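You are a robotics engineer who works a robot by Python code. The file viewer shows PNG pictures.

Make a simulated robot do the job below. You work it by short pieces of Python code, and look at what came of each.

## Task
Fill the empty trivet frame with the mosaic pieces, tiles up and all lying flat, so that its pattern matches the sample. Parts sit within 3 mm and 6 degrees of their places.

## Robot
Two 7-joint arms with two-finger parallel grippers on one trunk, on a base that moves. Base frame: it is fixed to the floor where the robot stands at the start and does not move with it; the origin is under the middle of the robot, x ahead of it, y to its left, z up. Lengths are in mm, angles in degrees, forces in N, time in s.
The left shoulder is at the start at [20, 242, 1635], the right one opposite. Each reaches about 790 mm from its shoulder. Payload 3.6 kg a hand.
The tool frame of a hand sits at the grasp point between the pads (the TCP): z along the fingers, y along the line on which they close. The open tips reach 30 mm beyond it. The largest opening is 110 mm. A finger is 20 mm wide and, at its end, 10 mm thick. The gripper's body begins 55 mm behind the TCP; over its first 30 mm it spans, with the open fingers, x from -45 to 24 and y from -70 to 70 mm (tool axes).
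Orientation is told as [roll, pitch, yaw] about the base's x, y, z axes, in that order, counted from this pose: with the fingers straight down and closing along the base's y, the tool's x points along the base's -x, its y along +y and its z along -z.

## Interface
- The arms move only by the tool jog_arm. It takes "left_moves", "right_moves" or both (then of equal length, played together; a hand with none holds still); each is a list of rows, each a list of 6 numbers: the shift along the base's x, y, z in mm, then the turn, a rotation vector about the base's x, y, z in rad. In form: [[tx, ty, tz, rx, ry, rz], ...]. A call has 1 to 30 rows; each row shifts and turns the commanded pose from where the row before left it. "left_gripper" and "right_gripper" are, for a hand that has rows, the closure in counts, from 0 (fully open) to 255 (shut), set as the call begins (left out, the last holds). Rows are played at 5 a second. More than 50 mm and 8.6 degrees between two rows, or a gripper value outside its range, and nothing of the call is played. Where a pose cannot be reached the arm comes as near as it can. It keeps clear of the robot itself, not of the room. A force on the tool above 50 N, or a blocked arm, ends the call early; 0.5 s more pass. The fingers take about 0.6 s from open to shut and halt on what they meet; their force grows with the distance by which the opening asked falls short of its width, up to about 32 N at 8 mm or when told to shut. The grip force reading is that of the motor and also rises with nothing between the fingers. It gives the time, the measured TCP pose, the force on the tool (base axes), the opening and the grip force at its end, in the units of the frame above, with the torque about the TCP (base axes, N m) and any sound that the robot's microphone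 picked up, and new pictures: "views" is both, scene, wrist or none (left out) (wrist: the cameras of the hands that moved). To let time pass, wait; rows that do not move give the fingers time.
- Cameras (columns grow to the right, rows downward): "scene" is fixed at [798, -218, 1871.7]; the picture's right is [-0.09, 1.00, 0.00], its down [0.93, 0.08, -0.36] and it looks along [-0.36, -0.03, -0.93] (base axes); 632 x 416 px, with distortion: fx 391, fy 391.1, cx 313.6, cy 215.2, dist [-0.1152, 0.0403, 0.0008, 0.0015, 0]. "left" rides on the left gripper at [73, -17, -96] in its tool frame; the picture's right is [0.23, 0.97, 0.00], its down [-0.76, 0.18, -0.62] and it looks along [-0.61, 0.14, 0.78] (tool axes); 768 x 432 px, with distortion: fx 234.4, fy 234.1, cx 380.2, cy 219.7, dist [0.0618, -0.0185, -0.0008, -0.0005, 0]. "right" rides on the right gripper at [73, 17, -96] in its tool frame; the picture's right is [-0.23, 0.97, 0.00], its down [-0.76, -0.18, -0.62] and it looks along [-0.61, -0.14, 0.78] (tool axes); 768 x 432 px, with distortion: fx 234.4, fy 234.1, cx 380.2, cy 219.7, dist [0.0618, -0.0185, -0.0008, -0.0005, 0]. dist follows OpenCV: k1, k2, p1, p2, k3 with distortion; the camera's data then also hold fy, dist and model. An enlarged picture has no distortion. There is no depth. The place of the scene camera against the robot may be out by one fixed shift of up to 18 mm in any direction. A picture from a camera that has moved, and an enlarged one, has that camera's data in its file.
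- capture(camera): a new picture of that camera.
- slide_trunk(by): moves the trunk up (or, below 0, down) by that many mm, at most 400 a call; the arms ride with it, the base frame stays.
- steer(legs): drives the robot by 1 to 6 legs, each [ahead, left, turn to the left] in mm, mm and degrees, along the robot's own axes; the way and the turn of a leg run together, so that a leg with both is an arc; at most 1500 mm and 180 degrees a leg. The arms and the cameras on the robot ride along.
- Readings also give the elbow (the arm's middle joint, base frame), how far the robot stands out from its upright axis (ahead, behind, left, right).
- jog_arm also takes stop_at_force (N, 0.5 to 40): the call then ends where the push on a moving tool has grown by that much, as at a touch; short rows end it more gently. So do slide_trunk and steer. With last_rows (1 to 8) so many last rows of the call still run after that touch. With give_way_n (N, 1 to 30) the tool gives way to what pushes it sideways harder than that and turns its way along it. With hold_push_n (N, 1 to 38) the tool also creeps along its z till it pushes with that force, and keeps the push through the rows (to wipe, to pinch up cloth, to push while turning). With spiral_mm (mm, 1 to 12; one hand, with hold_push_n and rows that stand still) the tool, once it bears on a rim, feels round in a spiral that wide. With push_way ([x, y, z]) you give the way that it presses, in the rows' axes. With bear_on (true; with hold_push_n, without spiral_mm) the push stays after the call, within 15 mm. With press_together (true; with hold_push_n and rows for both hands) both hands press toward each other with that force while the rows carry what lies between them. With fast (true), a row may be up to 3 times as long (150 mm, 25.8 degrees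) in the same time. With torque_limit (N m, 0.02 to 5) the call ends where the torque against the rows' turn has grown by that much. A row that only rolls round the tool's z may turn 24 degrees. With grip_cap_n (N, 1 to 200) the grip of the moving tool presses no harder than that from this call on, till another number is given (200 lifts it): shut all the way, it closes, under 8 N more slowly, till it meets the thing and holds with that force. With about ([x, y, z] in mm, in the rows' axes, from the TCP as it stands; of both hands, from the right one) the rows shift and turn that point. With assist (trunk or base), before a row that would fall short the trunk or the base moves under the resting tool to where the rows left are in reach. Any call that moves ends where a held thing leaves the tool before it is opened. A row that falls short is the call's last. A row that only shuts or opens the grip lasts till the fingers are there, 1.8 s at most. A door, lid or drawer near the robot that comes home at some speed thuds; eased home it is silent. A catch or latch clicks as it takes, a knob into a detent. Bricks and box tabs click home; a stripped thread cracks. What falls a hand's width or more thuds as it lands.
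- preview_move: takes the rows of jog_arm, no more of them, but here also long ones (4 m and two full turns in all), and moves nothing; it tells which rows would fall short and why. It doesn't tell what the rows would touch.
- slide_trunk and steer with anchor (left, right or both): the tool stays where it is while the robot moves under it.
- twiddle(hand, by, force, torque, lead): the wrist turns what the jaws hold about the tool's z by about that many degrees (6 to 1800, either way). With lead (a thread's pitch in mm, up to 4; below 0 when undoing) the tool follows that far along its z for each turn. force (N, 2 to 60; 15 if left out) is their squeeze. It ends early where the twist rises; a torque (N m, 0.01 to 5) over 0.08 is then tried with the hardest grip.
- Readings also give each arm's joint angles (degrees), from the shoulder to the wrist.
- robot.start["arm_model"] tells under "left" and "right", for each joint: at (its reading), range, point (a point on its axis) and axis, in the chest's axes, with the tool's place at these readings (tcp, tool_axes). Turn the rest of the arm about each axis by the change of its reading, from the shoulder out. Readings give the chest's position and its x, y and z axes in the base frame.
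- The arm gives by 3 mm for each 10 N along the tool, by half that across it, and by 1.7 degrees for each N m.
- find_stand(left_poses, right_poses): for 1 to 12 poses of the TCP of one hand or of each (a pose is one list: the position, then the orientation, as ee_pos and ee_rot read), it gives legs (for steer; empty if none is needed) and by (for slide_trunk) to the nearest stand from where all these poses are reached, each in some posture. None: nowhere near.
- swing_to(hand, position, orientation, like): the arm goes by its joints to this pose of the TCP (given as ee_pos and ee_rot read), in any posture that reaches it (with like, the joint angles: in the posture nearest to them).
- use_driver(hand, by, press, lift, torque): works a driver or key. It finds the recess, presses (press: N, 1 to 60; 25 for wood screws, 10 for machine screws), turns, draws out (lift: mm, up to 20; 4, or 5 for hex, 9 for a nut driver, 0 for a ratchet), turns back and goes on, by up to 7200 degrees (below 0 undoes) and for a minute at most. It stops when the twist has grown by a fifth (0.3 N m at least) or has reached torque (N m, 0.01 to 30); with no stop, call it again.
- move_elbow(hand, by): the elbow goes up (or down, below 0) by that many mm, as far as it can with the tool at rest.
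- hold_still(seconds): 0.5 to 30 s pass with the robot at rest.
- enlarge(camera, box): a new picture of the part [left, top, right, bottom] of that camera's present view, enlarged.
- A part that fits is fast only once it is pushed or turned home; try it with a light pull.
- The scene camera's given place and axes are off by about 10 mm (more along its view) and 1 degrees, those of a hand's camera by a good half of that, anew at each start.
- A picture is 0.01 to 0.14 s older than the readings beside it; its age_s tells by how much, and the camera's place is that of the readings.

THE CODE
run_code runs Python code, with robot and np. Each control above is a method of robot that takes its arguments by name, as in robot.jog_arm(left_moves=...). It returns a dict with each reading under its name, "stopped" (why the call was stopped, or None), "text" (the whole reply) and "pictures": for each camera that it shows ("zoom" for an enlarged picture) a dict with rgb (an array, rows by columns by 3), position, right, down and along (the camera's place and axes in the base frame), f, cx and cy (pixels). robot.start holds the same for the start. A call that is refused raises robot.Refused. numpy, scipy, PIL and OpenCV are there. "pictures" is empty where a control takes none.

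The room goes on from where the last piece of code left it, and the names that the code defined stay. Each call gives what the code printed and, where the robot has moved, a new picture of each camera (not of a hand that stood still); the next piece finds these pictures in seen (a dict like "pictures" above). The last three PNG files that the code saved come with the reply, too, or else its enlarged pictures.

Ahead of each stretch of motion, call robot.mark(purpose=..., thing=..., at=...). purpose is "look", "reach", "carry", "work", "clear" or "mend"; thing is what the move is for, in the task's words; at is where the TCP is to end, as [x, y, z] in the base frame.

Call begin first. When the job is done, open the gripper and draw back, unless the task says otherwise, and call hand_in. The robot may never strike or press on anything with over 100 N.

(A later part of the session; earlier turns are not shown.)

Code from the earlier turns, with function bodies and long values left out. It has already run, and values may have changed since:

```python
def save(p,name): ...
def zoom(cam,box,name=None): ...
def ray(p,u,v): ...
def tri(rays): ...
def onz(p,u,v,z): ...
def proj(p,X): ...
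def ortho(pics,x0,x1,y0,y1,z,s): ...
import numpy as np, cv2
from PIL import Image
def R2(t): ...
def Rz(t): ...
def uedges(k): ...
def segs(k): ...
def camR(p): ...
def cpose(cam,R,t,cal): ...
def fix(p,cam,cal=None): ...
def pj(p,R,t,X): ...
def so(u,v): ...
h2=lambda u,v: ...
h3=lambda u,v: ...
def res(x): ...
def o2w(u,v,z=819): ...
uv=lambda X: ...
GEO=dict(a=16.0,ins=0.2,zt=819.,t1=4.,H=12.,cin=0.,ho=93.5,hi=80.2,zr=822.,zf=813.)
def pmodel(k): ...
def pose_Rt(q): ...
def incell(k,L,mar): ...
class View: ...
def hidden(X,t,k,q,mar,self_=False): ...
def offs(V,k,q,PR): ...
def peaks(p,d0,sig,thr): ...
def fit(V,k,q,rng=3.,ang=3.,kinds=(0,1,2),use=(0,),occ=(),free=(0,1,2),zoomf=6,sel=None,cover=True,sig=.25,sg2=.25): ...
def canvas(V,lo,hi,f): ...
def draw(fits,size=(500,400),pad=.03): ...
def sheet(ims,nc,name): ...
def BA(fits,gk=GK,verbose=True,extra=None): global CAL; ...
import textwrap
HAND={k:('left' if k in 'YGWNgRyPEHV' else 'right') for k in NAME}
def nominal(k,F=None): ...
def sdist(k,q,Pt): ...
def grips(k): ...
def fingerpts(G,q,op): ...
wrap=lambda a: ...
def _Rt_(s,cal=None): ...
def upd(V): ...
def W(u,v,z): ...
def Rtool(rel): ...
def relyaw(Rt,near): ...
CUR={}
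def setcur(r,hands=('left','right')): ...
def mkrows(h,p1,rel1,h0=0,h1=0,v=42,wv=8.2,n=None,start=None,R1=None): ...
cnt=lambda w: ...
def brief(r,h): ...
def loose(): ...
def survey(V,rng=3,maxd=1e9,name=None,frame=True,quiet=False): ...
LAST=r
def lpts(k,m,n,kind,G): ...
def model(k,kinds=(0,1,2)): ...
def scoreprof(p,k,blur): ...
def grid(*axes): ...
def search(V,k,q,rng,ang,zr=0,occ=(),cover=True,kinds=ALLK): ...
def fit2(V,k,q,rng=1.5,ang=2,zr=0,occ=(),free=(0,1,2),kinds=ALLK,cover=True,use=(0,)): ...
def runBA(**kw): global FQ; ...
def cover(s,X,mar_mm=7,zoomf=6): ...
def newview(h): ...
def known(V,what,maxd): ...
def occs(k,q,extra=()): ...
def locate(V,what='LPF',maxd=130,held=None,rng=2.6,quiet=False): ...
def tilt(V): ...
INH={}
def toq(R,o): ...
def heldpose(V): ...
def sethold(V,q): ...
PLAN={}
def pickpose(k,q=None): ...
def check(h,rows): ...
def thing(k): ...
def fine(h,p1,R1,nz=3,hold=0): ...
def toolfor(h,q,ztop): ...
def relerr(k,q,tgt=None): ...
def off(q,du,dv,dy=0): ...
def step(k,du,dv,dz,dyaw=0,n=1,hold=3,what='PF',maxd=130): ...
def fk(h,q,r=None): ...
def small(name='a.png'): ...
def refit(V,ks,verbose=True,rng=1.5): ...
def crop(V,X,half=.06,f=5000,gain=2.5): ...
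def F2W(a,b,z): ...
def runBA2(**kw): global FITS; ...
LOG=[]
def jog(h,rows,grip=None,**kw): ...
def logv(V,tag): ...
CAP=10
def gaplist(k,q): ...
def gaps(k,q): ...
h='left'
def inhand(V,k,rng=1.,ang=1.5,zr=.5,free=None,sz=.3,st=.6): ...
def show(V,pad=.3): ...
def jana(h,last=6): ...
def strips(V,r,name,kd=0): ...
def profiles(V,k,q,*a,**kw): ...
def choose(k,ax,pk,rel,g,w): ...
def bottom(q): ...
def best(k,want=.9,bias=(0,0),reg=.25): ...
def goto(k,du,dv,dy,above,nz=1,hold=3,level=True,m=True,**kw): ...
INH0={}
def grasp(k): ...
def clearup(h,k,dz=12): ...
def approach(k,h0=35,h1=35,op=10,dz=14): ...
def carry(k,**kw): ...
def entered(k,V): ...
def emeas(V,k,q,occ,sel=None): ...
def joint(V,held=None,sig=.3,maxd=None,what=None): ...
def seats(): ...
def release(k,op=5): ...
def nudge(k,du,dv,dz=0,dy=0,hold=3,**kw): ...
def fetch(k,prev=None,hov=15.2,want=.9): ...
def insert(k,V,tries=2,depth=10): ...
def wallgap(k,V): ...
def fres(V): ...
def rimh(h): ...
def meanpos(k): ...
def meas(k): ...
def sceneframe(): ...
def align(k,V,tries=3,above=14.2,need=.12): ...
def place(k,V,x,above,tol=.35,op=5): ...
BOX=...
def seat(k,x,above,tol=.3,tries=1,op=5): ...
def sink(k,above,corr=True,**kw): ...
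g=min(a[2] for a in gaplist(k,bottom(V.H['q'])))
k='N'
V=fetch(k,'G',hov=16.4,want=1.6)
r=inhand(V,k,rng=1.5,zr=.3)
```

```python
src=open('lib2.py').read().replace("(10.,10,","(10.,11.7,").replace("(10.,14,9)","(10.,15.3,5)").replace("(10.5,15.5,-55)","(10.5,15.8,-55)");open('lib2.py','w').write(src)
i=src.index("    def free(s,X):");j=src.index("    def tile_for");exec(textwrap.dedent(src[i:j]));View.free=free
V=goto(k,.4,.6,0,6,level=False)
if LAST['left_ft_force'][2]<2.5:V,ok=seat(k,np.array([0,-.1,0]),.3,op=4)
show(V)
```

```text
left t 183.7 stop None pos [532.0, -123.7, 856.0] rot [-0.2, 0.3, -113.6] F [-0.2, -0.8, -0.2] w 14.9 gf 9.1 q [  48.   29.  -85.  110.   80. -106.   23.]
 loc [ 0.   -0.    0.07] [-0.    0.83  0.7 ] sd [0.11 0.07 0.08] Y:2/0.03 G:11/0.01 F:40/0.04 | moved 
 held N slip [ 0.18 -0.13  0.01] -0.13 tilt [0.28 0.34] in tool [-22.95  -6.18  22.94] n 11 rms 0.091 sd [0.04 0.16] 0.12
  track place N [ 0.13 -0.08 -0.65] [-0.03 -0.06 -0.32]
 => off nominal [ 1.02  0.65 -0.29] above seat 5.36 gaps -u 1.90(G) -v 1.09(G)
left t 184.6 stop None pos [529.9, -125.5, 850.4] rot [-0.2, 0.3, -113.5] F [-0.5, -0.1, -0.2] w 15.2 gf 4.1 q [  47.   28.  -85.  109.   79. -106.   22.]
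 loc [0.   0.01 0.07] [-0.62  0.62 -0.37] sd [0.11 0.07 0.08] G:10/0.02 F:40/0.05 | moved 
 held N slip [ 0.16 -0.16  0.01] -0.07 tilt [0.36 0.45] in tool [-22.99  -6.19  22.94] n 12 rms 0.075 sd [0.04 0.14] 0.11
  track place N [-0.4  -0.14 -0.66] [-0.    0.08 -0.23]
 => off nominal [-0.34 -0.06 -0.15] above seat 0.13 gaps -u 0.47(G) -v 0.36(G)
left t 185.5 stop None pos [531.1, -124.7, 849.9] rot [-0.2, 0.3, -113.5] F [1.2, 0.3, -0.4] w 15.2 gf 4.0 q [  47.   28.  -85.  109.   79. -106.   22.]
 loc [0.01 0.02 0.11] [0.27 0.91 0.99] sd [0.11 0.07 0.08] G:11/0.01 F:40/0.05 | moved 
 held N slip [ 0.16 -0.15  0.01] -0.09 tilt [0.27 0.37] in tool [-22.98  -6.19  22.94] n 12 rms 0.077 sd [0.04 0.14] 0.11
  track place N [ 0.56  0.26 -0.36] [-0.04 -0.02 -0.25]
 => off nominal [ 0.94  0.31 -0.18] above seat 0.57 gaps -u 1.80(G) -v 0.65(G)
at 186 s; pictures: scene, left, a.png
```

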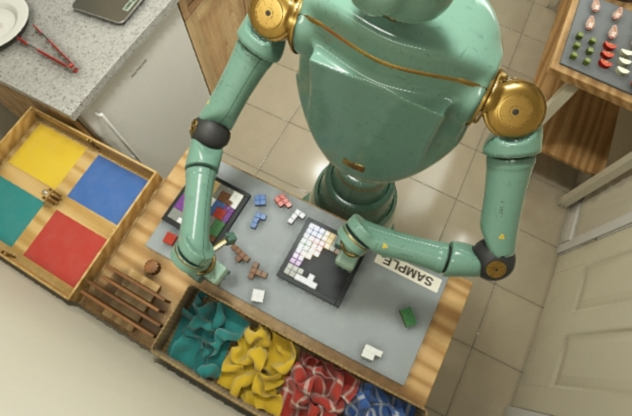

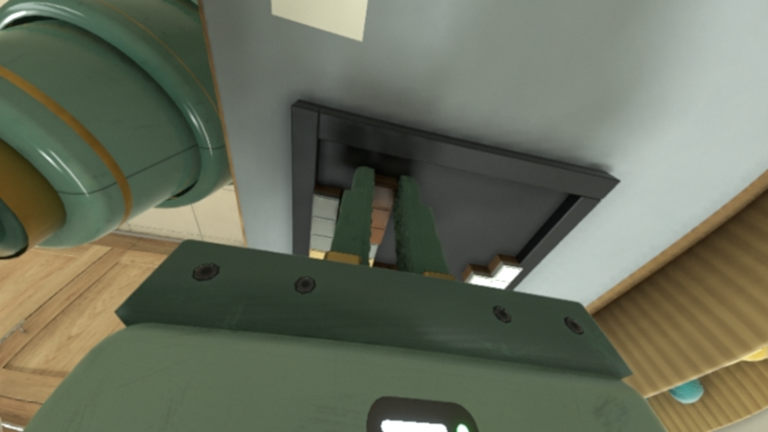

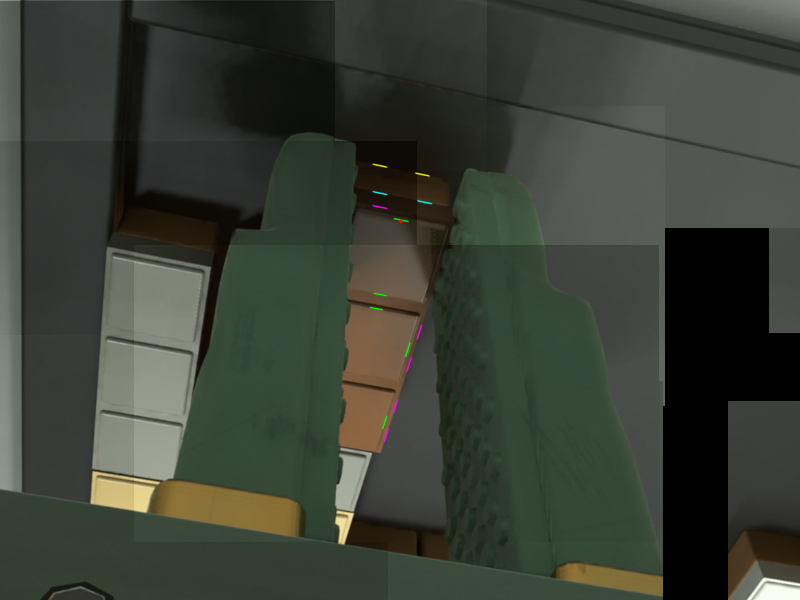

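```python
L=[l for l in LOG if l['h']=='left' and (l['tag'].startswith('place') or l['tag']=='open') and not l.get('force')]
C=np.array([l['tcp']-l['e'] for l in L]);T=np.array([l['tcp'] for l in L]);grp=np.r_[0,np.cumsum(np.linalg.norm(np.diff(C[:,:2],axis=0),axis=1)>8)];print(len(L),grp.max())
for nm,th in(('base',0),('robot',-22.5)):
    c=C@Rz(np.radians(th));t=T@Rz(np.radians(th))
    for j in range(3):
        e=t[:,j]-c[:,j];e=e-np.array([e[grp==g].mean() for g in grp]);z=np.exp(2j*np.pi*c[:,j])
        loc=lambda Q:np.sqrt(np.mean([abs(np.exp(2j*np.pi*t[grp==g,j]/Q).mean())**2 for g in set(grp)]))
        a=(e*z).mean()*2;print(nm,j,'sd %.2f'%e.std(),'amp@1mm %.2f ph %.2f'%(abs(a),np.angle(a)/2/np.pi),'amp@.5 %.2f'%abs((e*z*z).mean()*2),'true lattice',np.array([loc(Q) for Q in(.4,.5,.6,.7,.8,.9,1,1.1,1.2,1.3,1.4)]))
```

```text
56 8
base 0 sd 0.39 amp@1mm 0.04 ph -0.22 amp@.5 0.15 true lattice [0.45 0.42 0.43 0.42 0.36 0.38 0.41 0.45 0.48 0.51 0.54]
base 1 sd 0.34 amp@1mm 0.09 ph 0.28 amp@.5 0.08 true lattice [0.51 0.47 0.36 0.3  0.34 0.37 0.37 0.36 0.35 0.33 0.33]
base 2 sd 0.33 amp@1mm 0.05 ph -0.03 amp@.5 0.12 true lattice [0.51 0.48 0.47 0.38 0.33 0.41 0.35 0.32 0.32 0.41 0.36]
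robot 0 sd 0.38 amp@1mm 0.11 ph 0.20 amp@.5 0.06 true lattice [0.38 0.4  0.4  0.3  0.32 0.39 0.45 0.48 0.5  0.5  0.5 ]
robot 1 sd 0.34 amp@1mm 0.07 ph -0.34 amp@.5 0.16 true lattice [0.31 0.48 0.34 0.43 0.44 0.39 0.32 0.3  0.32 0.33 0.33]
robot 2 sd 0.33 amp@1mm 0.05 ph -0.03 amp@.5 0.12 true lattice [0.51 0.48 0.47 0.38 0.33 0.41 0.35 0.32 0.32 0.41 0.36]
at 186 s; pictures: none, as the robot has not moved
```

```python
def seat(k,x,above,tol=.3,tries=1,op=5):
    h=HAND[k];B=BOX.get(k,(x[0]-tol,x[0]+tol,x[1]-tol,x[1]+tol))
    for i in range(tries+1):
        q=off(nominal(k),*x);cur=toq(CUR[h]['R']@INH[h][0],np.zeros(3));d=wrap(np.degrees(q[2]-cur[2]));Rt=Rz(np.radians(round(d*2)/2 if abs(d)>.33 else 0))@CUR[h]['R']
        p=np.r_[q[:2],GEO['zp']+above]-Rt@INH[h][1];a=.3 if i else .15;CUR[h]['p']=a*CUR[h]['p']+(1-a)*meanpos(k)
        jog(h,fine(h,p,Rt,1,3),grip_cap_n=4);V=meas(k);e=relerr(k,V.H['q'])
        if np.linalg.norm(LAST[h+'_ft_force'])>2.8 or V.H['q'][3]-GEO['zp']>above+1.2:break
        if B[0]<e[0]<B[1] and B[2]<e[1]<B[3]:return release(k,op),True
    show(V);return V,False
BOX['N']=(-.38,.35,-1.2,.3)
V,ok=seat(k,np.array([-.05,-.1,0]),.3,op=4)
```

```text
left t 186.5 stop None pos [531.3, -124.9, 850.2] rot [-0.2, 0.3, -113.5] F [-0.8, 0.3, 0.4] w 15.2 gf 4.0 q [  47.   28.  -85.  109.   79. -106.   22.]
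 loc [0.01 0.02 0.1 ] [-0.39  1.13  0.01] sd [0.11 0.07 0.08] G:10/0.00 F:40/0.04 | moved 
 held N slip [ 0.16 -0.15  0.01] -0.09 tilt [0.3  0.36] in tool [-22.98  -6.19  22.94] n 12 rms 0.080 sd [0.04 0.14] 0.11
  track place N [-0.21  0.48 -0.4 ] [-0.01 -0.03 -0.27]
 => off nominal [-0.38  0.41 -0.2 ] above seat 0.34 gaps -u 0.48(G) -v 0.72(G)
left t 187.3 stop None pos [531.3, -125.1, 850.2] rot [-0.2, 0.3, -113.6] F [0.2, -0.5, -0.4] w 15.2 gf 4.2 q [  47.   28.  -85.  109.   79. -106.   22.]
 loc [0.01 0.02 0.11] [-0.33  1.02 -0.19] sd [0.11 0.07 0.08] G:10/0.01 F:40/0.04 | moved 
 held N slip [ 0.17 -0.16  0.01] -0.11 tilt [0.28 0.36] in tool [-22.97  -6.18  22.94] n 12 rms 0.076 sd [0.04 0.14] 0.11
  track place N [-0.27  0.5  -0.46] [-0.03 -0.04 -0.27]
 => off nominal [-0.2   0.19 -0.23] above seat 0.27 gaps -u 0.67(G) -v 0.49(G)
left t 188.1 stop None pos [531.6, -125.3, 849.8] rot [-0.2, 0.3, -113.6] F [-0.5, -0.7, -0.2] w 19.4 gf 0.2 q [  47.   28.  -85.  109.   79. -105.   22.]
 loc [0.   0.02 0.1 ] [-0.33  1.05 -0.15] sd [0.11 0.07 0.08] G:10/0.01 F:40/0.05 | moved 
  track open [ 0.12  0.48 -0.82] [-0.04 -0.01 -0.28]
 placed N [ 0.19  0.42 -0.18] n 7 rms 0.007 | free fit dz -0.00 rms 0.007 gaps -u 1.17(G) -v 0.65(G)
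 SEATS B[-0.2  -0.4  -0.25] g[-0.73 -0.42 -0.33] R[-0.04 -0.18 -0.12] y[-0.09  0.01 -0.5 ] P[-0.83 -0.24 -0.88] H[-0.24 -0.26 -0.22] V[ 0.48  0.28 -0.1 ] Y[-0.46 -0.2  -0.  ] G[-0.51  0.38 -0.26] N[ 0.19  0.42 -0.18]
at 188 s; pictures: scene, left, a.png
```

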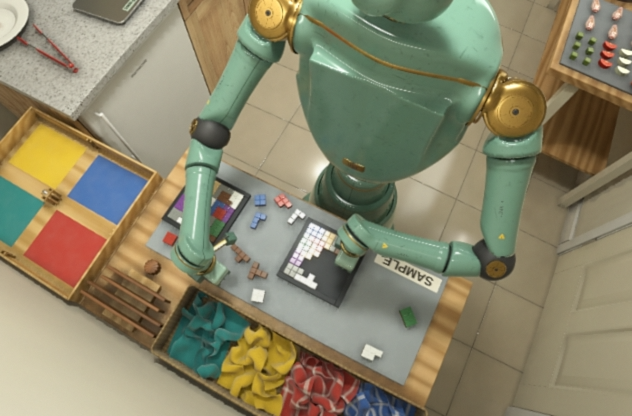

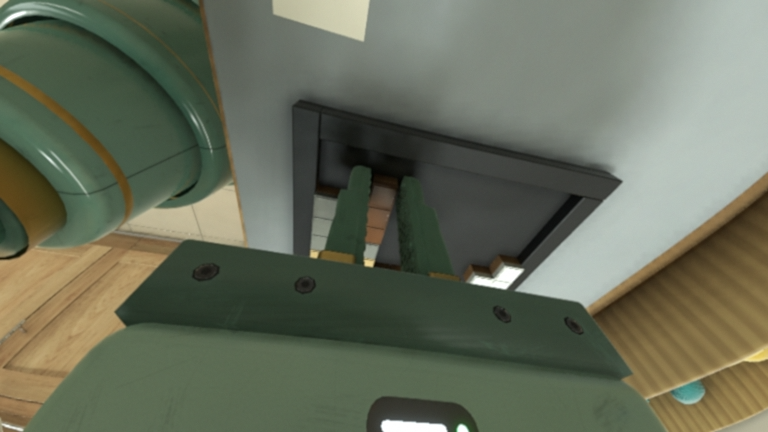

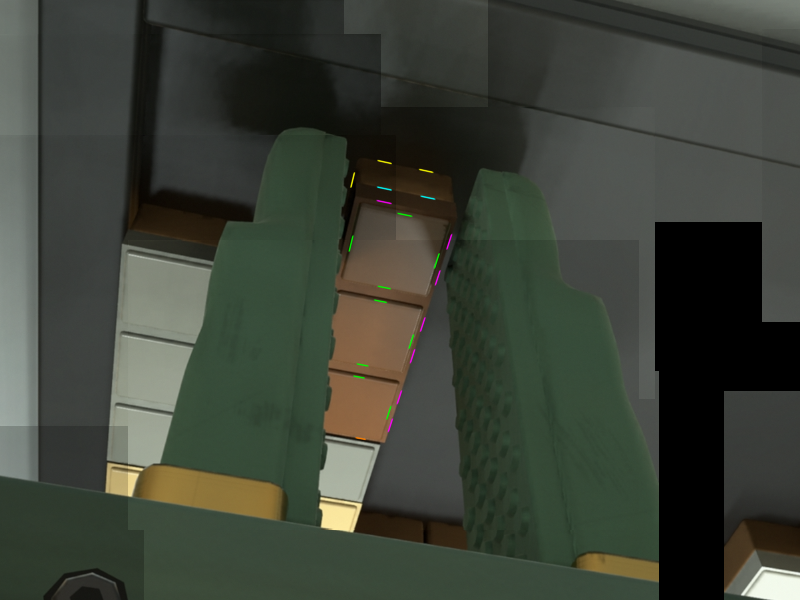

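```python
choose('W',0,2,-90,(3.2,10.8),47.5)
k='W';V=fetch(k,'N',hov=15.6)
```

```text
W pick clear 77.3 E own 4.7 place clear 2.5 N rim
left t 188.8 stop None pos [529.3, -125.2, 861.6] rot [-0.2, 0.3, -113.5] F [-0.1, 0.0, -0.4] w 19.4 gf 0.2 q [  48.   29.  -85.  111.   81. -107.   24.]
left t 192.2 stop None pos [766.1, -48.1, 862.0] rot [0.4, -0.1, -20.6] F [0.9, -0.4, -0.5] w 57.2 gf 0.0 q [ 54.  34. -68.  75.  88. -96.  68.]
 loc [-0.   -0.    0.04] [-0.04  0.06 -0.63] sd [0.08 0.09 0.06] W:14/0.02 E:3/0.01 tcp [765.1  -48.72 862.09] tilt [ 0.37 -0.29]
  track hover [-0.45 -0.41 -0.27] [ 0.49 -0.16 -0.35]
 err [0.18 0.2  0.55] -0.12
left t 193.3 stop None pos [765.1, -48.0, 846.9] rot [-0.2, 0.2, -20.1] F [0.0, -1.0, 0.3] w 57.2 gf 0.0 q [ 53.  33. -68.  73.  87. -93.  66.]
left t 194.3 stop None pos [765.4, -48.4, 846.9] rot [-0.2, 0.3, -20.0] F [0.5, 0.1, 1.7] w 46.9 gf 9.0 q [ 53.  33. -68.  72.  87. -93.  66.]
 loc [0.   0.   0.02] [-1.32  0.4  -0.24] sd [0.14 0.42 0.66] E:5/0.01 tcp [763.57 -49.91 847.45] tilt [-0.23  0.27]
  track grip [-1.32 -1.85 -0.37] [0.17 0.   0.05]
 gripped W dz 0.20 [-10.62  -3.21  25.68] 8 0.006
left t 198.6 stop None pos [522.1, -103.1, 866.6] rot [-0.4, 0.1, -112.7] F [-0.8, -0.3, -0.4] w 46.9 gf 9.2 q [  47.   33.  -85.  116.   81. -108.   26.]
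 loc [0.   0.01 0.07] [0.03 1.78 0.12] sd [0.13 0.08 0.1 ] Y:8/0.07 G:12/0.03 N:6/0.00 F:22/0.11 | moved Y[-0.54  0.23 -0.01]
 held W slip [0.02 0.05 0.07] 0.03 tilt [0.02 0.24] in tool [-10.57  -3.21  25.61] n 34 rms 0.124 sd [0.04 0.09] 0.16
  track place W [-0.6  -0.16 -1.34] [-0.03 -0.08 -0.02]
 => off nominal [-0.09  0.94 -0.04] above seat 14.44 gaps -u 0.41(F) +u 0.94(N) -v 1.04(N) +v -0.38(F)
at 199 s; pictures: scene, left, a.png
```

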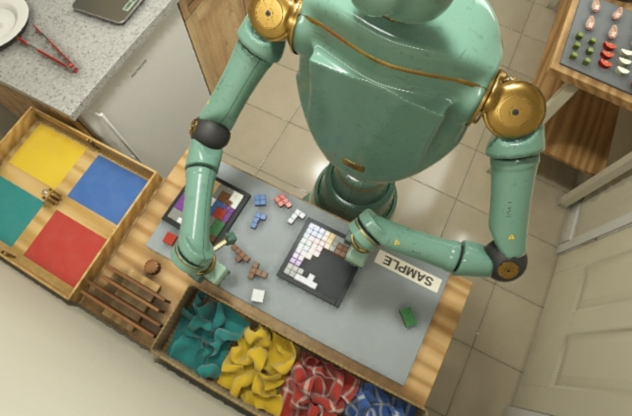

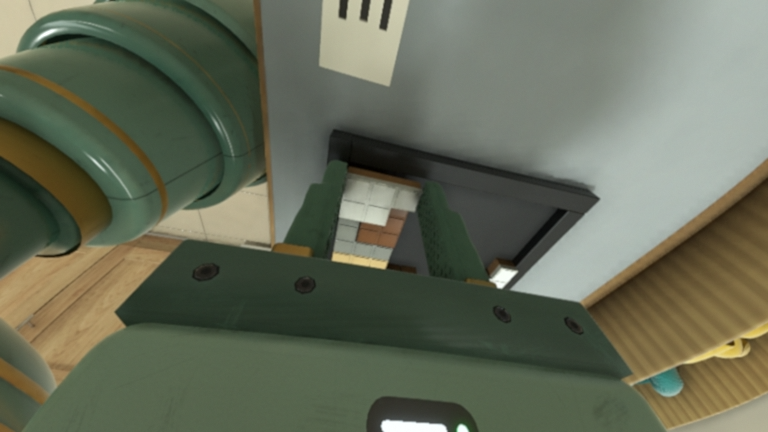

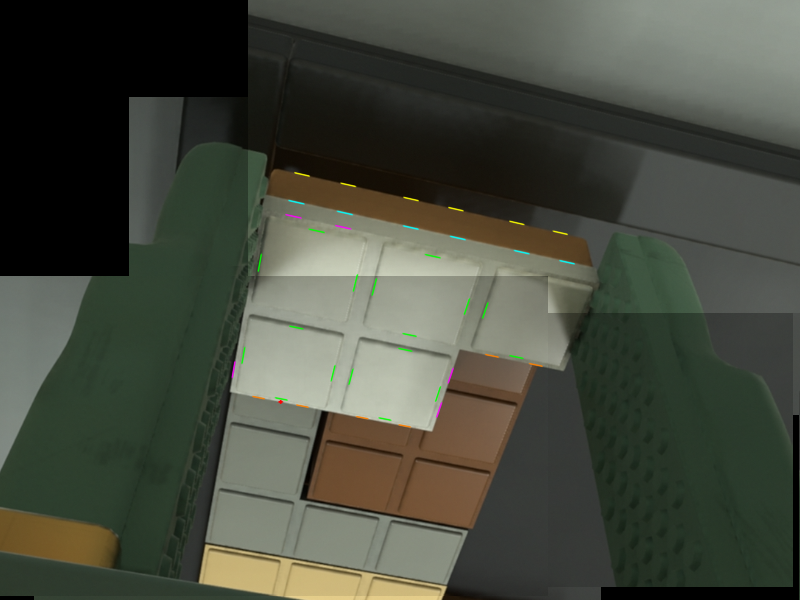

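```python
V=nudge(k,.15,-.9,-4.0);fres(V)
def finish(k,V,x,above,op=5):
    if not entered(k,V) or wallgap(k,V)<.1:show(V);return V,False
    if wallgap(k,V)<.3:
        V=sink(k,7)
        if not(entered(k,V) and V.H['q'][3]-GEO['zp']<8):show(V);return V,False
    return seat(k,np.array(x,float),above,op=op)
V,ok=finish(k,V,(-.1,.1,0),rimh(h))
```

```text
left t 199.5 stop None pos [521.5, -103.8, 863.6] rot [-0.4, 0.1, -112.7] F [-0.1, -0.8, -0.4] w 46.9 gf 9.3 q [  47.   32.  -85.  116.   80. -108.   26.]
 loc [0.   0.03 0.14] [-0.06  1.57 -0.17] sd [0.14 0.09 0.11] Y:6/0.02 G:12/0.02 N:6/0.01 F:24/0.10 | moved Y[-0.58  0.44 -0.01]
 held W slip [0.01 0.15 0.26] -0.04 tilt [0.06 0.24] in tool [-10.48  -3.26  25.42] n 8 rms 0.012 sd [0.04 0.08] 0.14
  track place W [-0.4  -0.38 -0.75] [-0.01 -0.07 -0.11]
 => off nominal [ 0.19 -0.08 -0.2 ] above seat 11.22 gaps -u 0.63(F) +u 0.73(N) -v 0.08(N) +v 0.57(F)
 frame res -u - - - | +u 0.07(5) -0.03(8) 0.02(7) | -v - - - | +v -0.12(19) 0.30(17) -
 entered True 0.30 0.15
left t 200.4 stop None pos [522.1, -103.0, 853.5] rot [-0.4, 0.1, -112.7] F [0.0, 0.2, 0.0] w 47.1 gf 4.0 q [  45.   32.  -84.  114.   78. -107.   24.]
 loc [-0.01  0.01  0.07] [1.43 1.24 1.02] sd [0.13 0.08 0.11] G:16/0.03 N:16/0.01 F:23/0.09 | moved 
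 held W slip [-0.02  0.07  0.13] -0.05 tilt [0.06 0.17] in tool [-10.57  -3.26  25.56] n 8 rms 0.005 sd [0.04 0.08] 0.14
  track place W [-0.6   0.08 -1.11] [ 0.03 -0.07 -0.08]
 => off nominal [-0.21  0.47 -0.18] above seat 1.02 gaps -u 0.25(F) +u 1.03(N) -v 0.63(N) +v 0.03(F)
left t 201.6 stop None pos [521.9, -102.6, 853.6] rot [-0.4, 0.1, -112.7] F [-0.6, 0.1, 0.0] w 53.4 gf 0.0 q [  45.   32.  -84.  114.   78. -107.   24.]
 loc [0.   0.02 0.17] [0.85 1.45 1.  ] sd [0.13 0.08 0.11] G:16/0.02 N:16/0.01 F:23/0.13 | moved 
  track open [-1.35  0.45 -1.07] [ 0.05 -0.05  0.04]
 placed W [-0.09  0.36 -0.16] n 14 rms 0.017 | free fit dz 0.04 rms 0.017 gaps -u 0.41(F) +u 0.87(N) -v 0.47(G) +v 0.14(F)
 SEATS B[-0.2  -0.4  -0.25] g[-0.73 -0.42 -0.33] R[-0.04 -0.18 -0.12] y[-0.09  0.01 -0.5 ] P[-0.83 -0.24 -0.88] H[-0.24 -0.26 -0.22] V[ 0.48  0.28 -0.1 ] Y[-0.58  0.44 -0.01] G[-0.61  0.46 -0.21] N[ 0.12  0.37 -0.18] W[-0.09  0.36 -0.16]
at 202 s; pictures: scene, left, a.png
```

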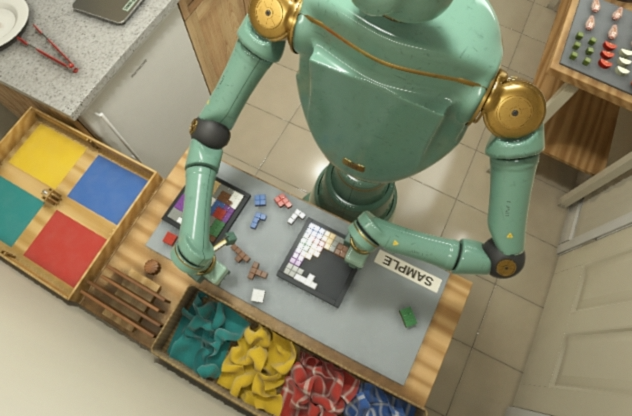

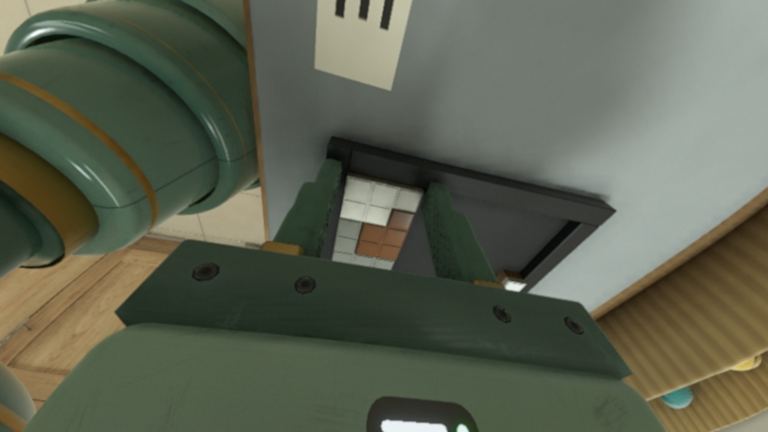

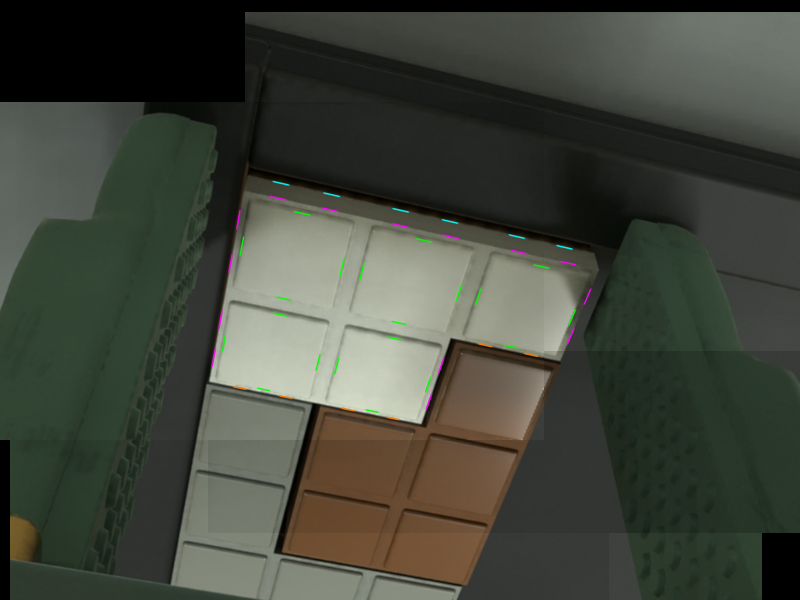

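```python
choose('E',0,-43,-90,(0,0),47.5)
clearup('left','W');VE=approach('E',dz=16)
choose('p',1,-9,0,(6,4),15.5)
k='p';h='right';V=newview(h);locate(V,maxd=150);logv(V,'hover')
V=grasp(k);x,m=best(k,1.5);carry(k,hov=15.8,du=x[0],dv=x[1]);V=meas(k);show(V);seats()
```

```text
E pick clear 138.6 F own 4.7 place clear -6.7 m 
left t 202.4 stop None pos [522.5, -102.7, 866.1] rot [-0.4, 0.1, -112.7] F [-0.3, -0.4, 0.6] w 53.4 gf 0.1 q [  46.   32.  -84.  116.   80. -109.   26.]
left t 204.7 stop None pos [675.9, 39.3, 863.4] rot [-0.1, 0.0, -66.2] F [-0.5, 0.0, -0.4] w 57.8 gf 0.0 q [ 45.  55. -70. 104.  85. -90.  31.]
 loc [-0.    0.01  0.02] [-2.3  -0.08  0.69] sd [0.09 0.09 0.14] E:14/0.01 tcp [675.81  38.41 863.07] tilt [-0.03  0.06]
  track hover [-0.54 -1.48 -0.72] [-0.05 -0.07 -0.44]
 err [-1.2  -1.26 -0.48] -0.42
p pick clear 41.9 F own 0.0 place clear 16.1 N rim
 loc [-0.01  0.01 -0.  ] [ 0.09 -0.53  0.02] sd [0.06 0.06 0.04] p:16/0.03 n:7/0.03 w:8/0.03 m:11/0.01 tcp [ 606.49 -479.19  866.99] tilt [0.02 0.01]
  track hover [0. 0. 0.] [0. 0. 0.]
right t 205.6 stop None pos [606.9, -478.2, 847.1] rot [-0.1, 0.1, -31.6] F [-0.3, 0.4, 0.3] w 25.4 gf 0.0 q [  43.   19.  -42.   66.   72. -108.   71.]
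right t 206.8 stop None pos [607.4, -478.6, 847.4] rot [-0.1, 0.2, -31.6] F [-0.5, 0.4, -0.3] w 14.8 gf 9.1 q [  44.   19.  -42.   66.   72. -108.   70.]
 loc [-0.07  0.02  0.03] [-0.39 -0.12 -0.56] sd [0.05 0.04 0.03] n:5/0.03 w:8/0.02 r:12/0.04 m:11/0.00 tcp [ 606.46 -477.99  847.56] tilt [0.05 0.26]
  track grip [0.33 0.28 0.01] [-0.06  0.26  0.01]
 gripped p dz 0.80 [ 5.91 -4.12 25.25] 8 0.012
right t 210.7 stop None pos [567.0, -127.1, 867.3] rot [0.1, -0.1, -23.5] F [0.3, -0.2, 0.2] w 14.8 gf 8.6 q [  37.  -10.  -64.   76.   67. -123.  110.]
 loc [-0.03  0.03  0.12] [-1.49  0.96  0.88] sd [0.07 0.07 0.06] B:16/0.02 g:10/0.01 R:14/0.02 y:12/0.02 V:7/0.03 Y:14/0.01 G:18/0.01 N:14/0.00 W:18/0.01 F:29/0.08 | moved g[-0.51 -0.37 -0.35] Y[-0.43  0.   -0.1 ] G[-0.43 -0.15 -0.22] N[ 0.34 -0.2  -0.19] W[ 0.09 -0.2  -0.17]
 held p slip [-0.05  0.02  0.04] -0.14 tilt [-0.  -0.3] in tool [ 5.97 -4.13 25.21] n 8 rms 0.006 sd [0.04 0.05] 0.06
  track place p [-1.17  1.02 -0.6 ] [ 0.06 -0.16 -0.13]
 => off nominal [-0.07  0.24 -0.28] above seat 15.19 gaps -u 0.10(N) +v 0.19(F)
 SEATS B[-0.22 -0.28 -0.28] g[-0.51 -0.37 -0.35] R[-0.03 -0.13 -0.14] y[-0.09  0.09 -0.53] P[-0.83 -0.24 -0.88] H[-0.24 -0.26 -0.22] V[ 0.45  0.26 -0.11] Y[-0.43  0.   -0.1 ] G[-0.43 -0.15 -0.22] N[ 0.34 -0.2  -0.19] W[ 0.09 -0.2  -0.17]
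at 211 s; pictures: scene, right, left, a.png
```

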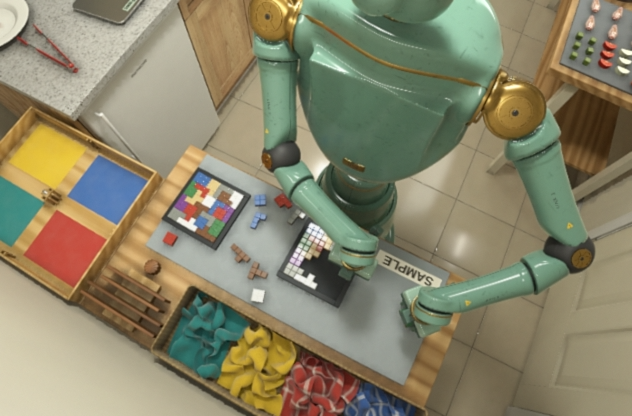

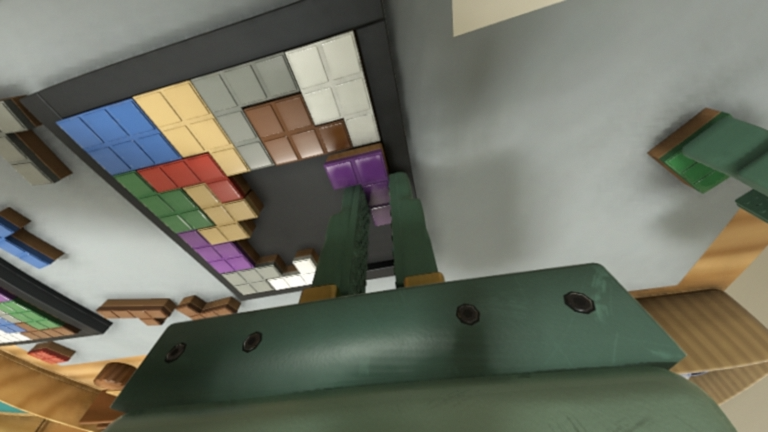

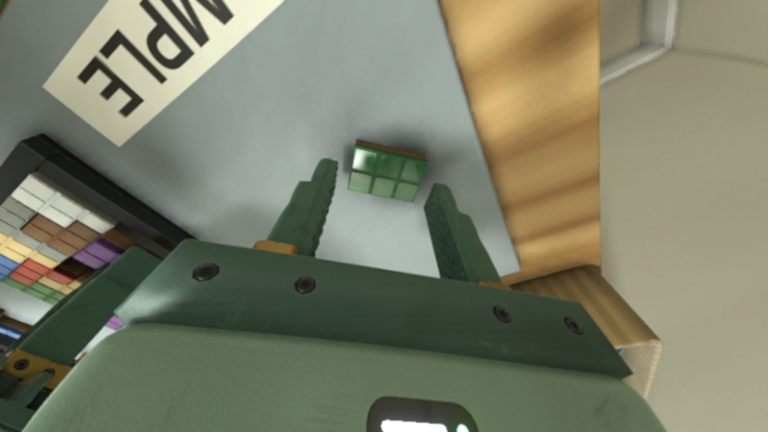

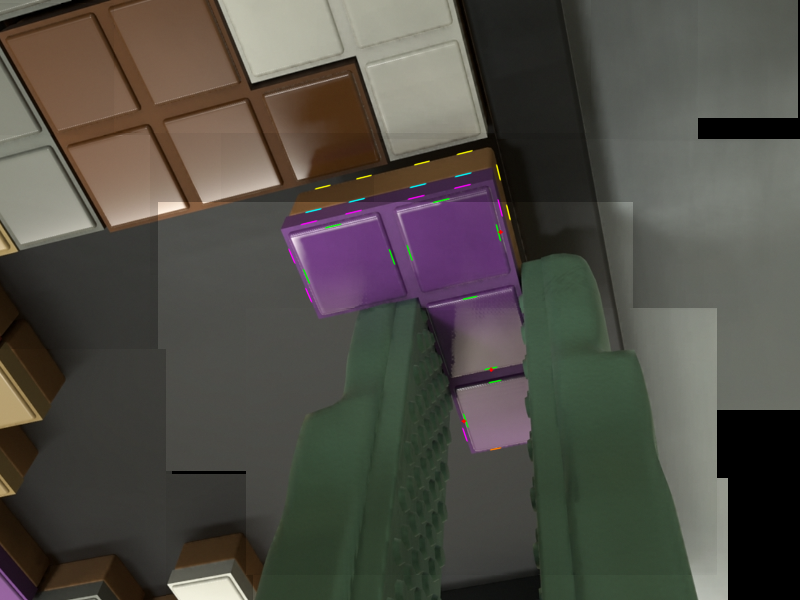

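```python
r=V.H;print(np.c_[r['kd'],r['m'],r['n'],r['e']]);fres(V);strips(V,r,'b.png');Image.fromarray(np.clip(draw([r],(900,900),.05)*1.5,0,255).astype(np.uint8)).save('a.png')
```

```text
[[ 0.   -1.25 -0.54 -1.    0.    0.  ]
 [ 0.   -1.25 -0.96 -1.    0.    0.01]
 [ 0.   -0.96 -1.25  0.   -1.   -0.01]
 [ 0.   -0.54 -1.25  0.   -1.    0.01]
 [ 0.   -1.25  0.46 -1.    0.    0.  ]
 [ 0.   -1.25  0.04 -1.    0.   -0.01]
 [ 0.   -0.96  0.75  0.    1.   -0.  ]
 [ 4.    1.75  0.04  1.    0.   -0.15]
 [ 0.    1.46 -0.25  0.   -1.   -0.  ]
 [ 1.   -1.25 -0.54 -1.    0.    0.03]
 [ 1.   -1.25 -0.96 -1.    0.    0.02]
 [ 1.   -1.25  0.46 -1.    0.    0.07]
 [ 1.   -1.25  0.04 -1.    0.    0.06]
 [ 2.   -1.25 -0.54 -1.    0.   -0.06]
 [ 2.   -1.25 -0.96 -1.    0.   -0.07]
 [ 2.   -1.25  0.46 -1.    0.   -0.02]
 [ 2.   -1.25  0.04 -1.    0.   -0.02]
 [ 2.   -0.54  0.75  0.    1.    0.1 ]
 [ 2.   -0.96  0.75  0.    1.    0.1 ]
 [ 3.   -1.25 -0.75 -1.    0.    0.04]
 [ 3.   -0.75 -0.25  0.    1.    0.12]
 [ 3.   -0.75 -1.25  0.   -1.   -0.09]
 [ 3.   -1.25  0.25 -1.    0.    0.04]
 [ 3.   -0.75  0.75  0.    1.    0.32]
 [ 3.   -0.75 -0.25  0.   -1.   -0.09]
 [ 3.    0.75  0.25  1.    0.    0.27]
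 [ 3.   -0.25  0.25 -1.    0.    0.06]
 [ 3.    0.75  0.25 -1.    0.    0.03]
 [ 3.    1.25 -0.25  0.   -1.    0.34]]
 frame res -u 0.02(16) - - | +u 0.23(3) 0.12(2) 0.16(2) | -v - - - | +v 0.13(10) - -
at 211 s; pictures: b.png, a.png
```

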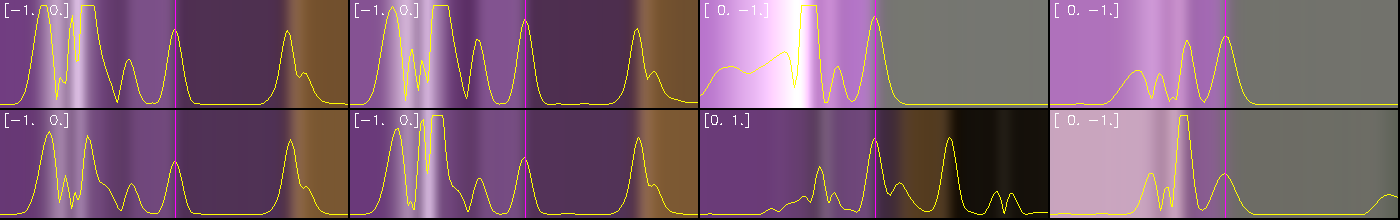

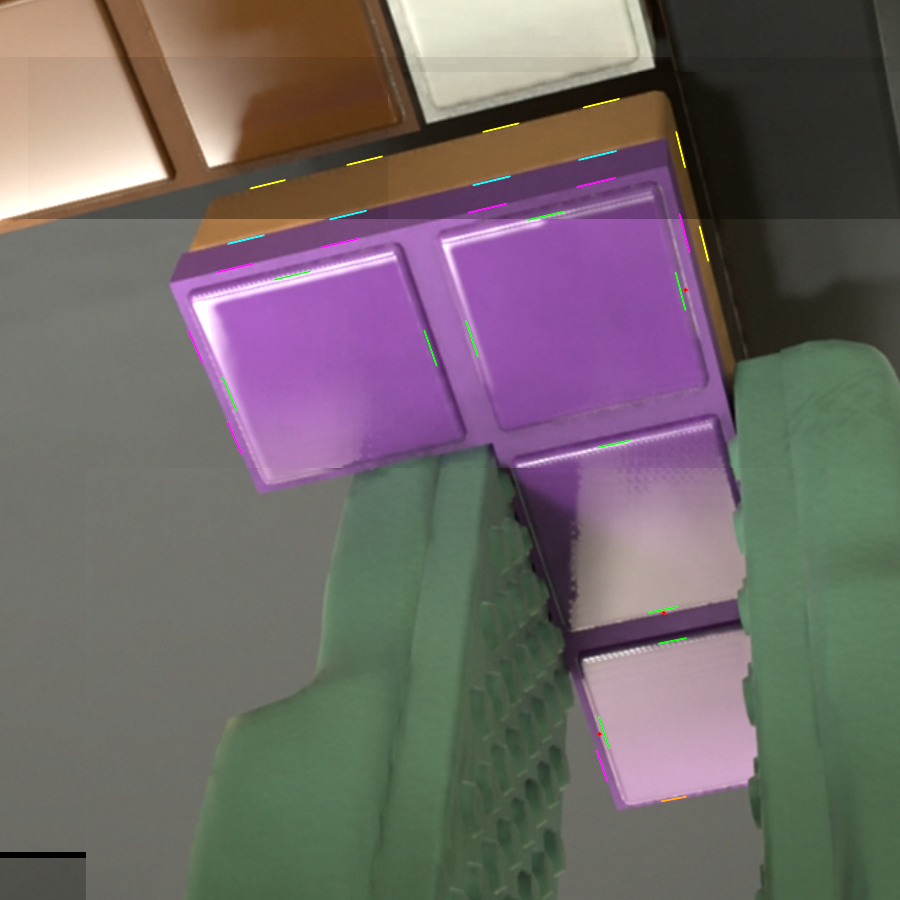

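```python
V=goto(k,1.0,-.3,0,14.3,level=False)
if min(a[2] for a in gaplist(k,bottom(V.H['q'])))>.3:
    V=sink(k,10,corr=False);V,ok=finish(k,V,(-.1,.3,0),rimh(h))
show(V)
```

```text
right t 211.6 stop None pos [567.6, -128.3, 865.4] rot [0.0, -0.1, -23.0] F [0.6, -0.2, -0.5] w 14.8 gf 8.7 q [  37.  -10.  -64.   76.   68. -122.  109.]
 loc [-0.02 -0.02  0.14] [-0.82 -0.03 -0.68] sd [0.06 0.05 0.05] B:16/0.01 g:10/0.01 R:14/0.01 y:12/0.02 V:7/0.03 Y:14/0.01 G:18/0.01 N:16/0.02 W:20/0.00 F:31/0.08 | moved 
 held p slip [-0.07  0.01  0.05] -0.19 tilt [-0.02 -0.23] in tool [ 5.98 -4.14 25.2 ] n 8 rms 0.003 sd [0.04 0.05] 0.06
  track place p [-0.98  0.48 -0.54] [ 0.02 -0.1   0.11]
 => off nominal [ 1.11 -0.93  0.19] above seat 14.38 gaps -u 1.33(N) +v 1.37(F)
right t 212.5 stop None pos [566.6, -128.3, 860.2] rot [0.0, -0.1, -23.0] F [-0.3, 0.5, 0.0] w 14.8 gf 9.0 q [  37.  -10.  -65.   75.   67. -121.  108.]
 loc [ 0.03 -0.03  0.14] [-0.53  0.25 -1.07] sd [0.08 0.06 0.05] B:16/0.01 g:10/0.02 R:14/0.01 y:12/0.02 V:7/0.01 Y:14/0.01 G:18/0.01 N:16/0.02 W:20/0.01 F:30/0.04 | moved 
 held p slip [-0.07  0.02  0.04] -0.16 tilt [ 0.01 -0.23] in tool [ 5.98 -4.13 25.21] n 8 rms 0.006 sd [0.04 0.05] 0.06
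  track place p [-0.95  0.47 -0.75] [-0.05 -0.08  0.12]
 => off nominal [ 1.13 -0.96  0.23] above seat 9.79 gaps -u 1.34(N) +v 1.38(F)
 entered True 0.08 0.20
right t 213.4 stop None pos [566.9, -126.3, 853.6] rot [-0.1, -0.1, -23.0] F [-0.6, -1.7, -0.4] w 14.9 gf 3.8 q [  36.  -10.  -65.   74.   65. -119.  107.]
 loc [ 0.01 -0.02  0.15] [-0.73  0.68  0.11] sd [0.08 0.06 0.06] B:16/0.01 g:10/0.01 R:14/0.01 y:12/0.01 V:7/0.02 Y:14/0.01 G:18/0.01 N:14/0.02 W:18/0.01 F:27/0.05 | moved N[-0.07 -0.35  0.69] W[-0.28 -0.37  0.13]
 held p slip [-0.09  0.03  0.06] -0.26 tilt [ 0.01 -0.18] in tool [ 6.01 -4.13 25.19] n 9 rms 0.007 sd [0.04 0.04] 0.06
  track place p [-1.71  0.62 -0.23] [-0.03 -0.05  0.08]
 => off nominal [-0.85  0.34  0.08] above seat 2.04 gaps -u 0.00(N) +v 0.16(F)
right t 214.0 stop None pos [566.9, -126.1, 853.7] rot [-0.1, 0.0, -23.0] F [0.0, -0.4, -0.1] w 21.0 gf 0.2 q [  36.  -10.  -65.   74.   65. -119.  107.]
 loc [ 0.02 -0.01  0.17] [-0.82  0.64  0.12] sd [0.07 0.05 0.05] B:16/0.01 g:10/0.01 R:14/0.01 y:12/0.03 V:6/0.02 Y:14/0.01 G:18/0.01 N:16/0.01 W:20/0.01 F:27/0.05 | moved 
  track open [-1.83  0.74 -0.16] [-0.06 -0.01  0.08]
 placed p [-0.91  0.33 -0.24] n 14 rms 0.025 | free fit dz -0.18 rms 0.020 gaps -u -0.14(N) +v 0.14(F)
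 SEATS B[-0.17 -0.41 -0.26] g[-0.44 -0.48 -0.26] R[ 0.02 -0.24 -0.1 ] y[-0.08  0.04 -0.53] P[-0.83 -0.24 -0.88] H[-0.24 -0.26 -0.22] V[ 0.41  0.21 -0.16] Y[-0.42 -0.17 -0.13] G[-0.42 -0.31 -0.19] N[-0.14 -0.37  0.75] W[-0.32 -0.4   0.12] p[-0.91  0.33 -0.24]
at 214 s; pictures: scene, right, a.png
```

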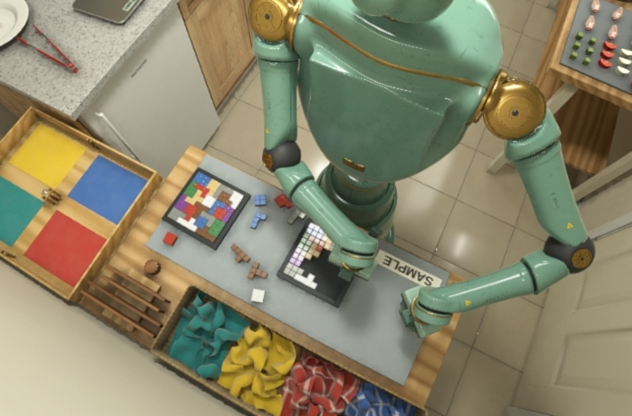

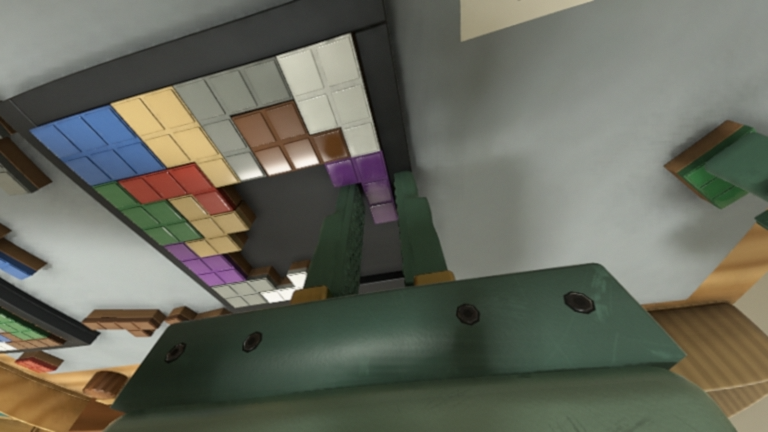

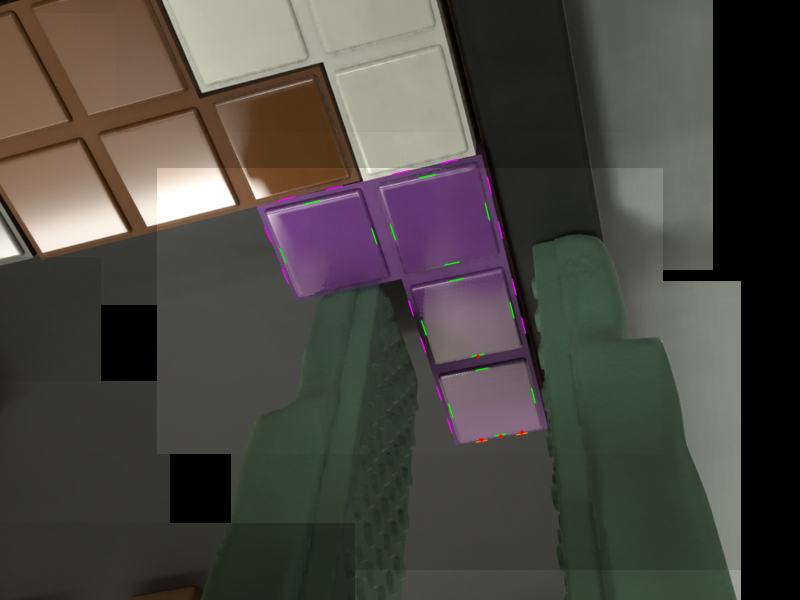

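```python
def clearup(h,k,dz=12,du=0,dv=0):
    robot.mark(purpose='clear',thing=thing(k),at=(CUR[h]['p']+W(du,dv,dz)).tolist());jog(h,[np.r_[W(du,dv,dz*.35),0,0,0].tolist(),[0,0,dz*.65,0,0,0]],grip_cap_n=CAP)
choose('b',1,8,0,(8.5,-4),15.5);PLAN['b']['dep']=6.
clearup(h,'p',du=1);k='b';V=fetch(k,None,hov=15.4,want=1.7);print(best(k))
```

```text
b pick clear 29.2 F own 2.5 place clear 4.1 p 
right t 214.7 stop None pos [567.3, -125.6, 866.4] rot [0.0, -0.1, -23.0] F [1.0, 0.1, 0.0] w 21.0 gf 0.1 q [  37.  -10.  -64.   76.   67. -122.  109.]
right t 217.2 stop None pos [445.8, -395.2, 858.1] rot [-0.3, -0.1, -14.8] F [0.1, 0.1, 0.2] w 25.0 gf 0.1 q [  20.   35.  -45.  113.   77. -120.   84.]
 loc [0.02 0.02 0.06] [0.64 0.61 0.59] sd [0.04 0.05 0.03] b:16/0.04 Q:3/0.02 s:8/0.02 m:6/0.14 c:16/0.01 F:18/0.12 tcp [ 445.53 -395.01  858.01] tilt [-0.38  0.01]
  track hover [-2.7  -0.07 -1.24] [-0.34 -0.24 -0.04]
 err [-1.89 -0.42 -1.53] 0.06
right t 218.2 stop None pos [449.8, -395.1, 846.2] rot [0.3, 0.3, -14.9] F [0.4, -0.3, -0.5] w 25.0 gf 0.0 q [  20.   34.  -45.  111.   75. -118.   81.]
right t 219.7 stop None pos [451.0, -396.2, 846.1] rot [0.3, 0.4, -14.9] F [0.6, 0.4, 0.0] w 14.7 gf 9.2 q [  20.   34.  -45.  110.   75. -118.   81.]
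 loc [0.03 0.01 0.16] [-0.    0.29  0.93] sd [0.03 0.04 0.03] s:5/0.05 m:1/0.19 c:14/0.01 B:6/0.02 g:10/0.04 R:3/0.04 y:8/0.04 P:10/0.05 F:17/0.26 tcp [ 449.67 -395.06  846.23] tilt [0.28 0.19]
  track grip [-0.45  0.37 -0.56] [-0.16  0.05 -0.01]
 gripped b dz 0.14 [10.75  3.9  24.61] 8 0.002
right t 223.0 stop None pos [554.1, -173.6, 866.3] rot [0.0, 0.2, -22.9] F [0.3, 0.1, 0.7] w 14.7 gf 8.9 q [  35.   -2.  -62.   85.   71. -126.  109.]
 loc [0.03 0.02 0.28] [-1.04  0.78 -0.84] sd [0.06 0.05 0.03] B:16/0.00 g:10/0.00 R:16/0.01 y:12/0.01 P:10/0.03 H:5/0.03 V:3/0.10 Y:16/0.01 G:21/0.00 N:20/0.01 W:13/0.01 p:16/0.01 F:49/0.05 | moved 
 held b slip [-0.05  0.05  0.1 ] -0.02 tilt [-0.1  0.1] in tool [10.81  3.93 24.51] n 8 rms 0.005 sd [0.04 0.03] 0.13
  track place b [-1.34  1.11  0.2 ] [-0.24 -0.02  0.17]
 => off nominal [ 1.05 -0.33  0.17] above seat 16.10 gaps -u 1.49(N) +v 1.37(p)
(array([0.37, 0.  , 0.02]), np.float64(0.7916530774881044))
at 223 s; pictures: scene, right, a.png
```

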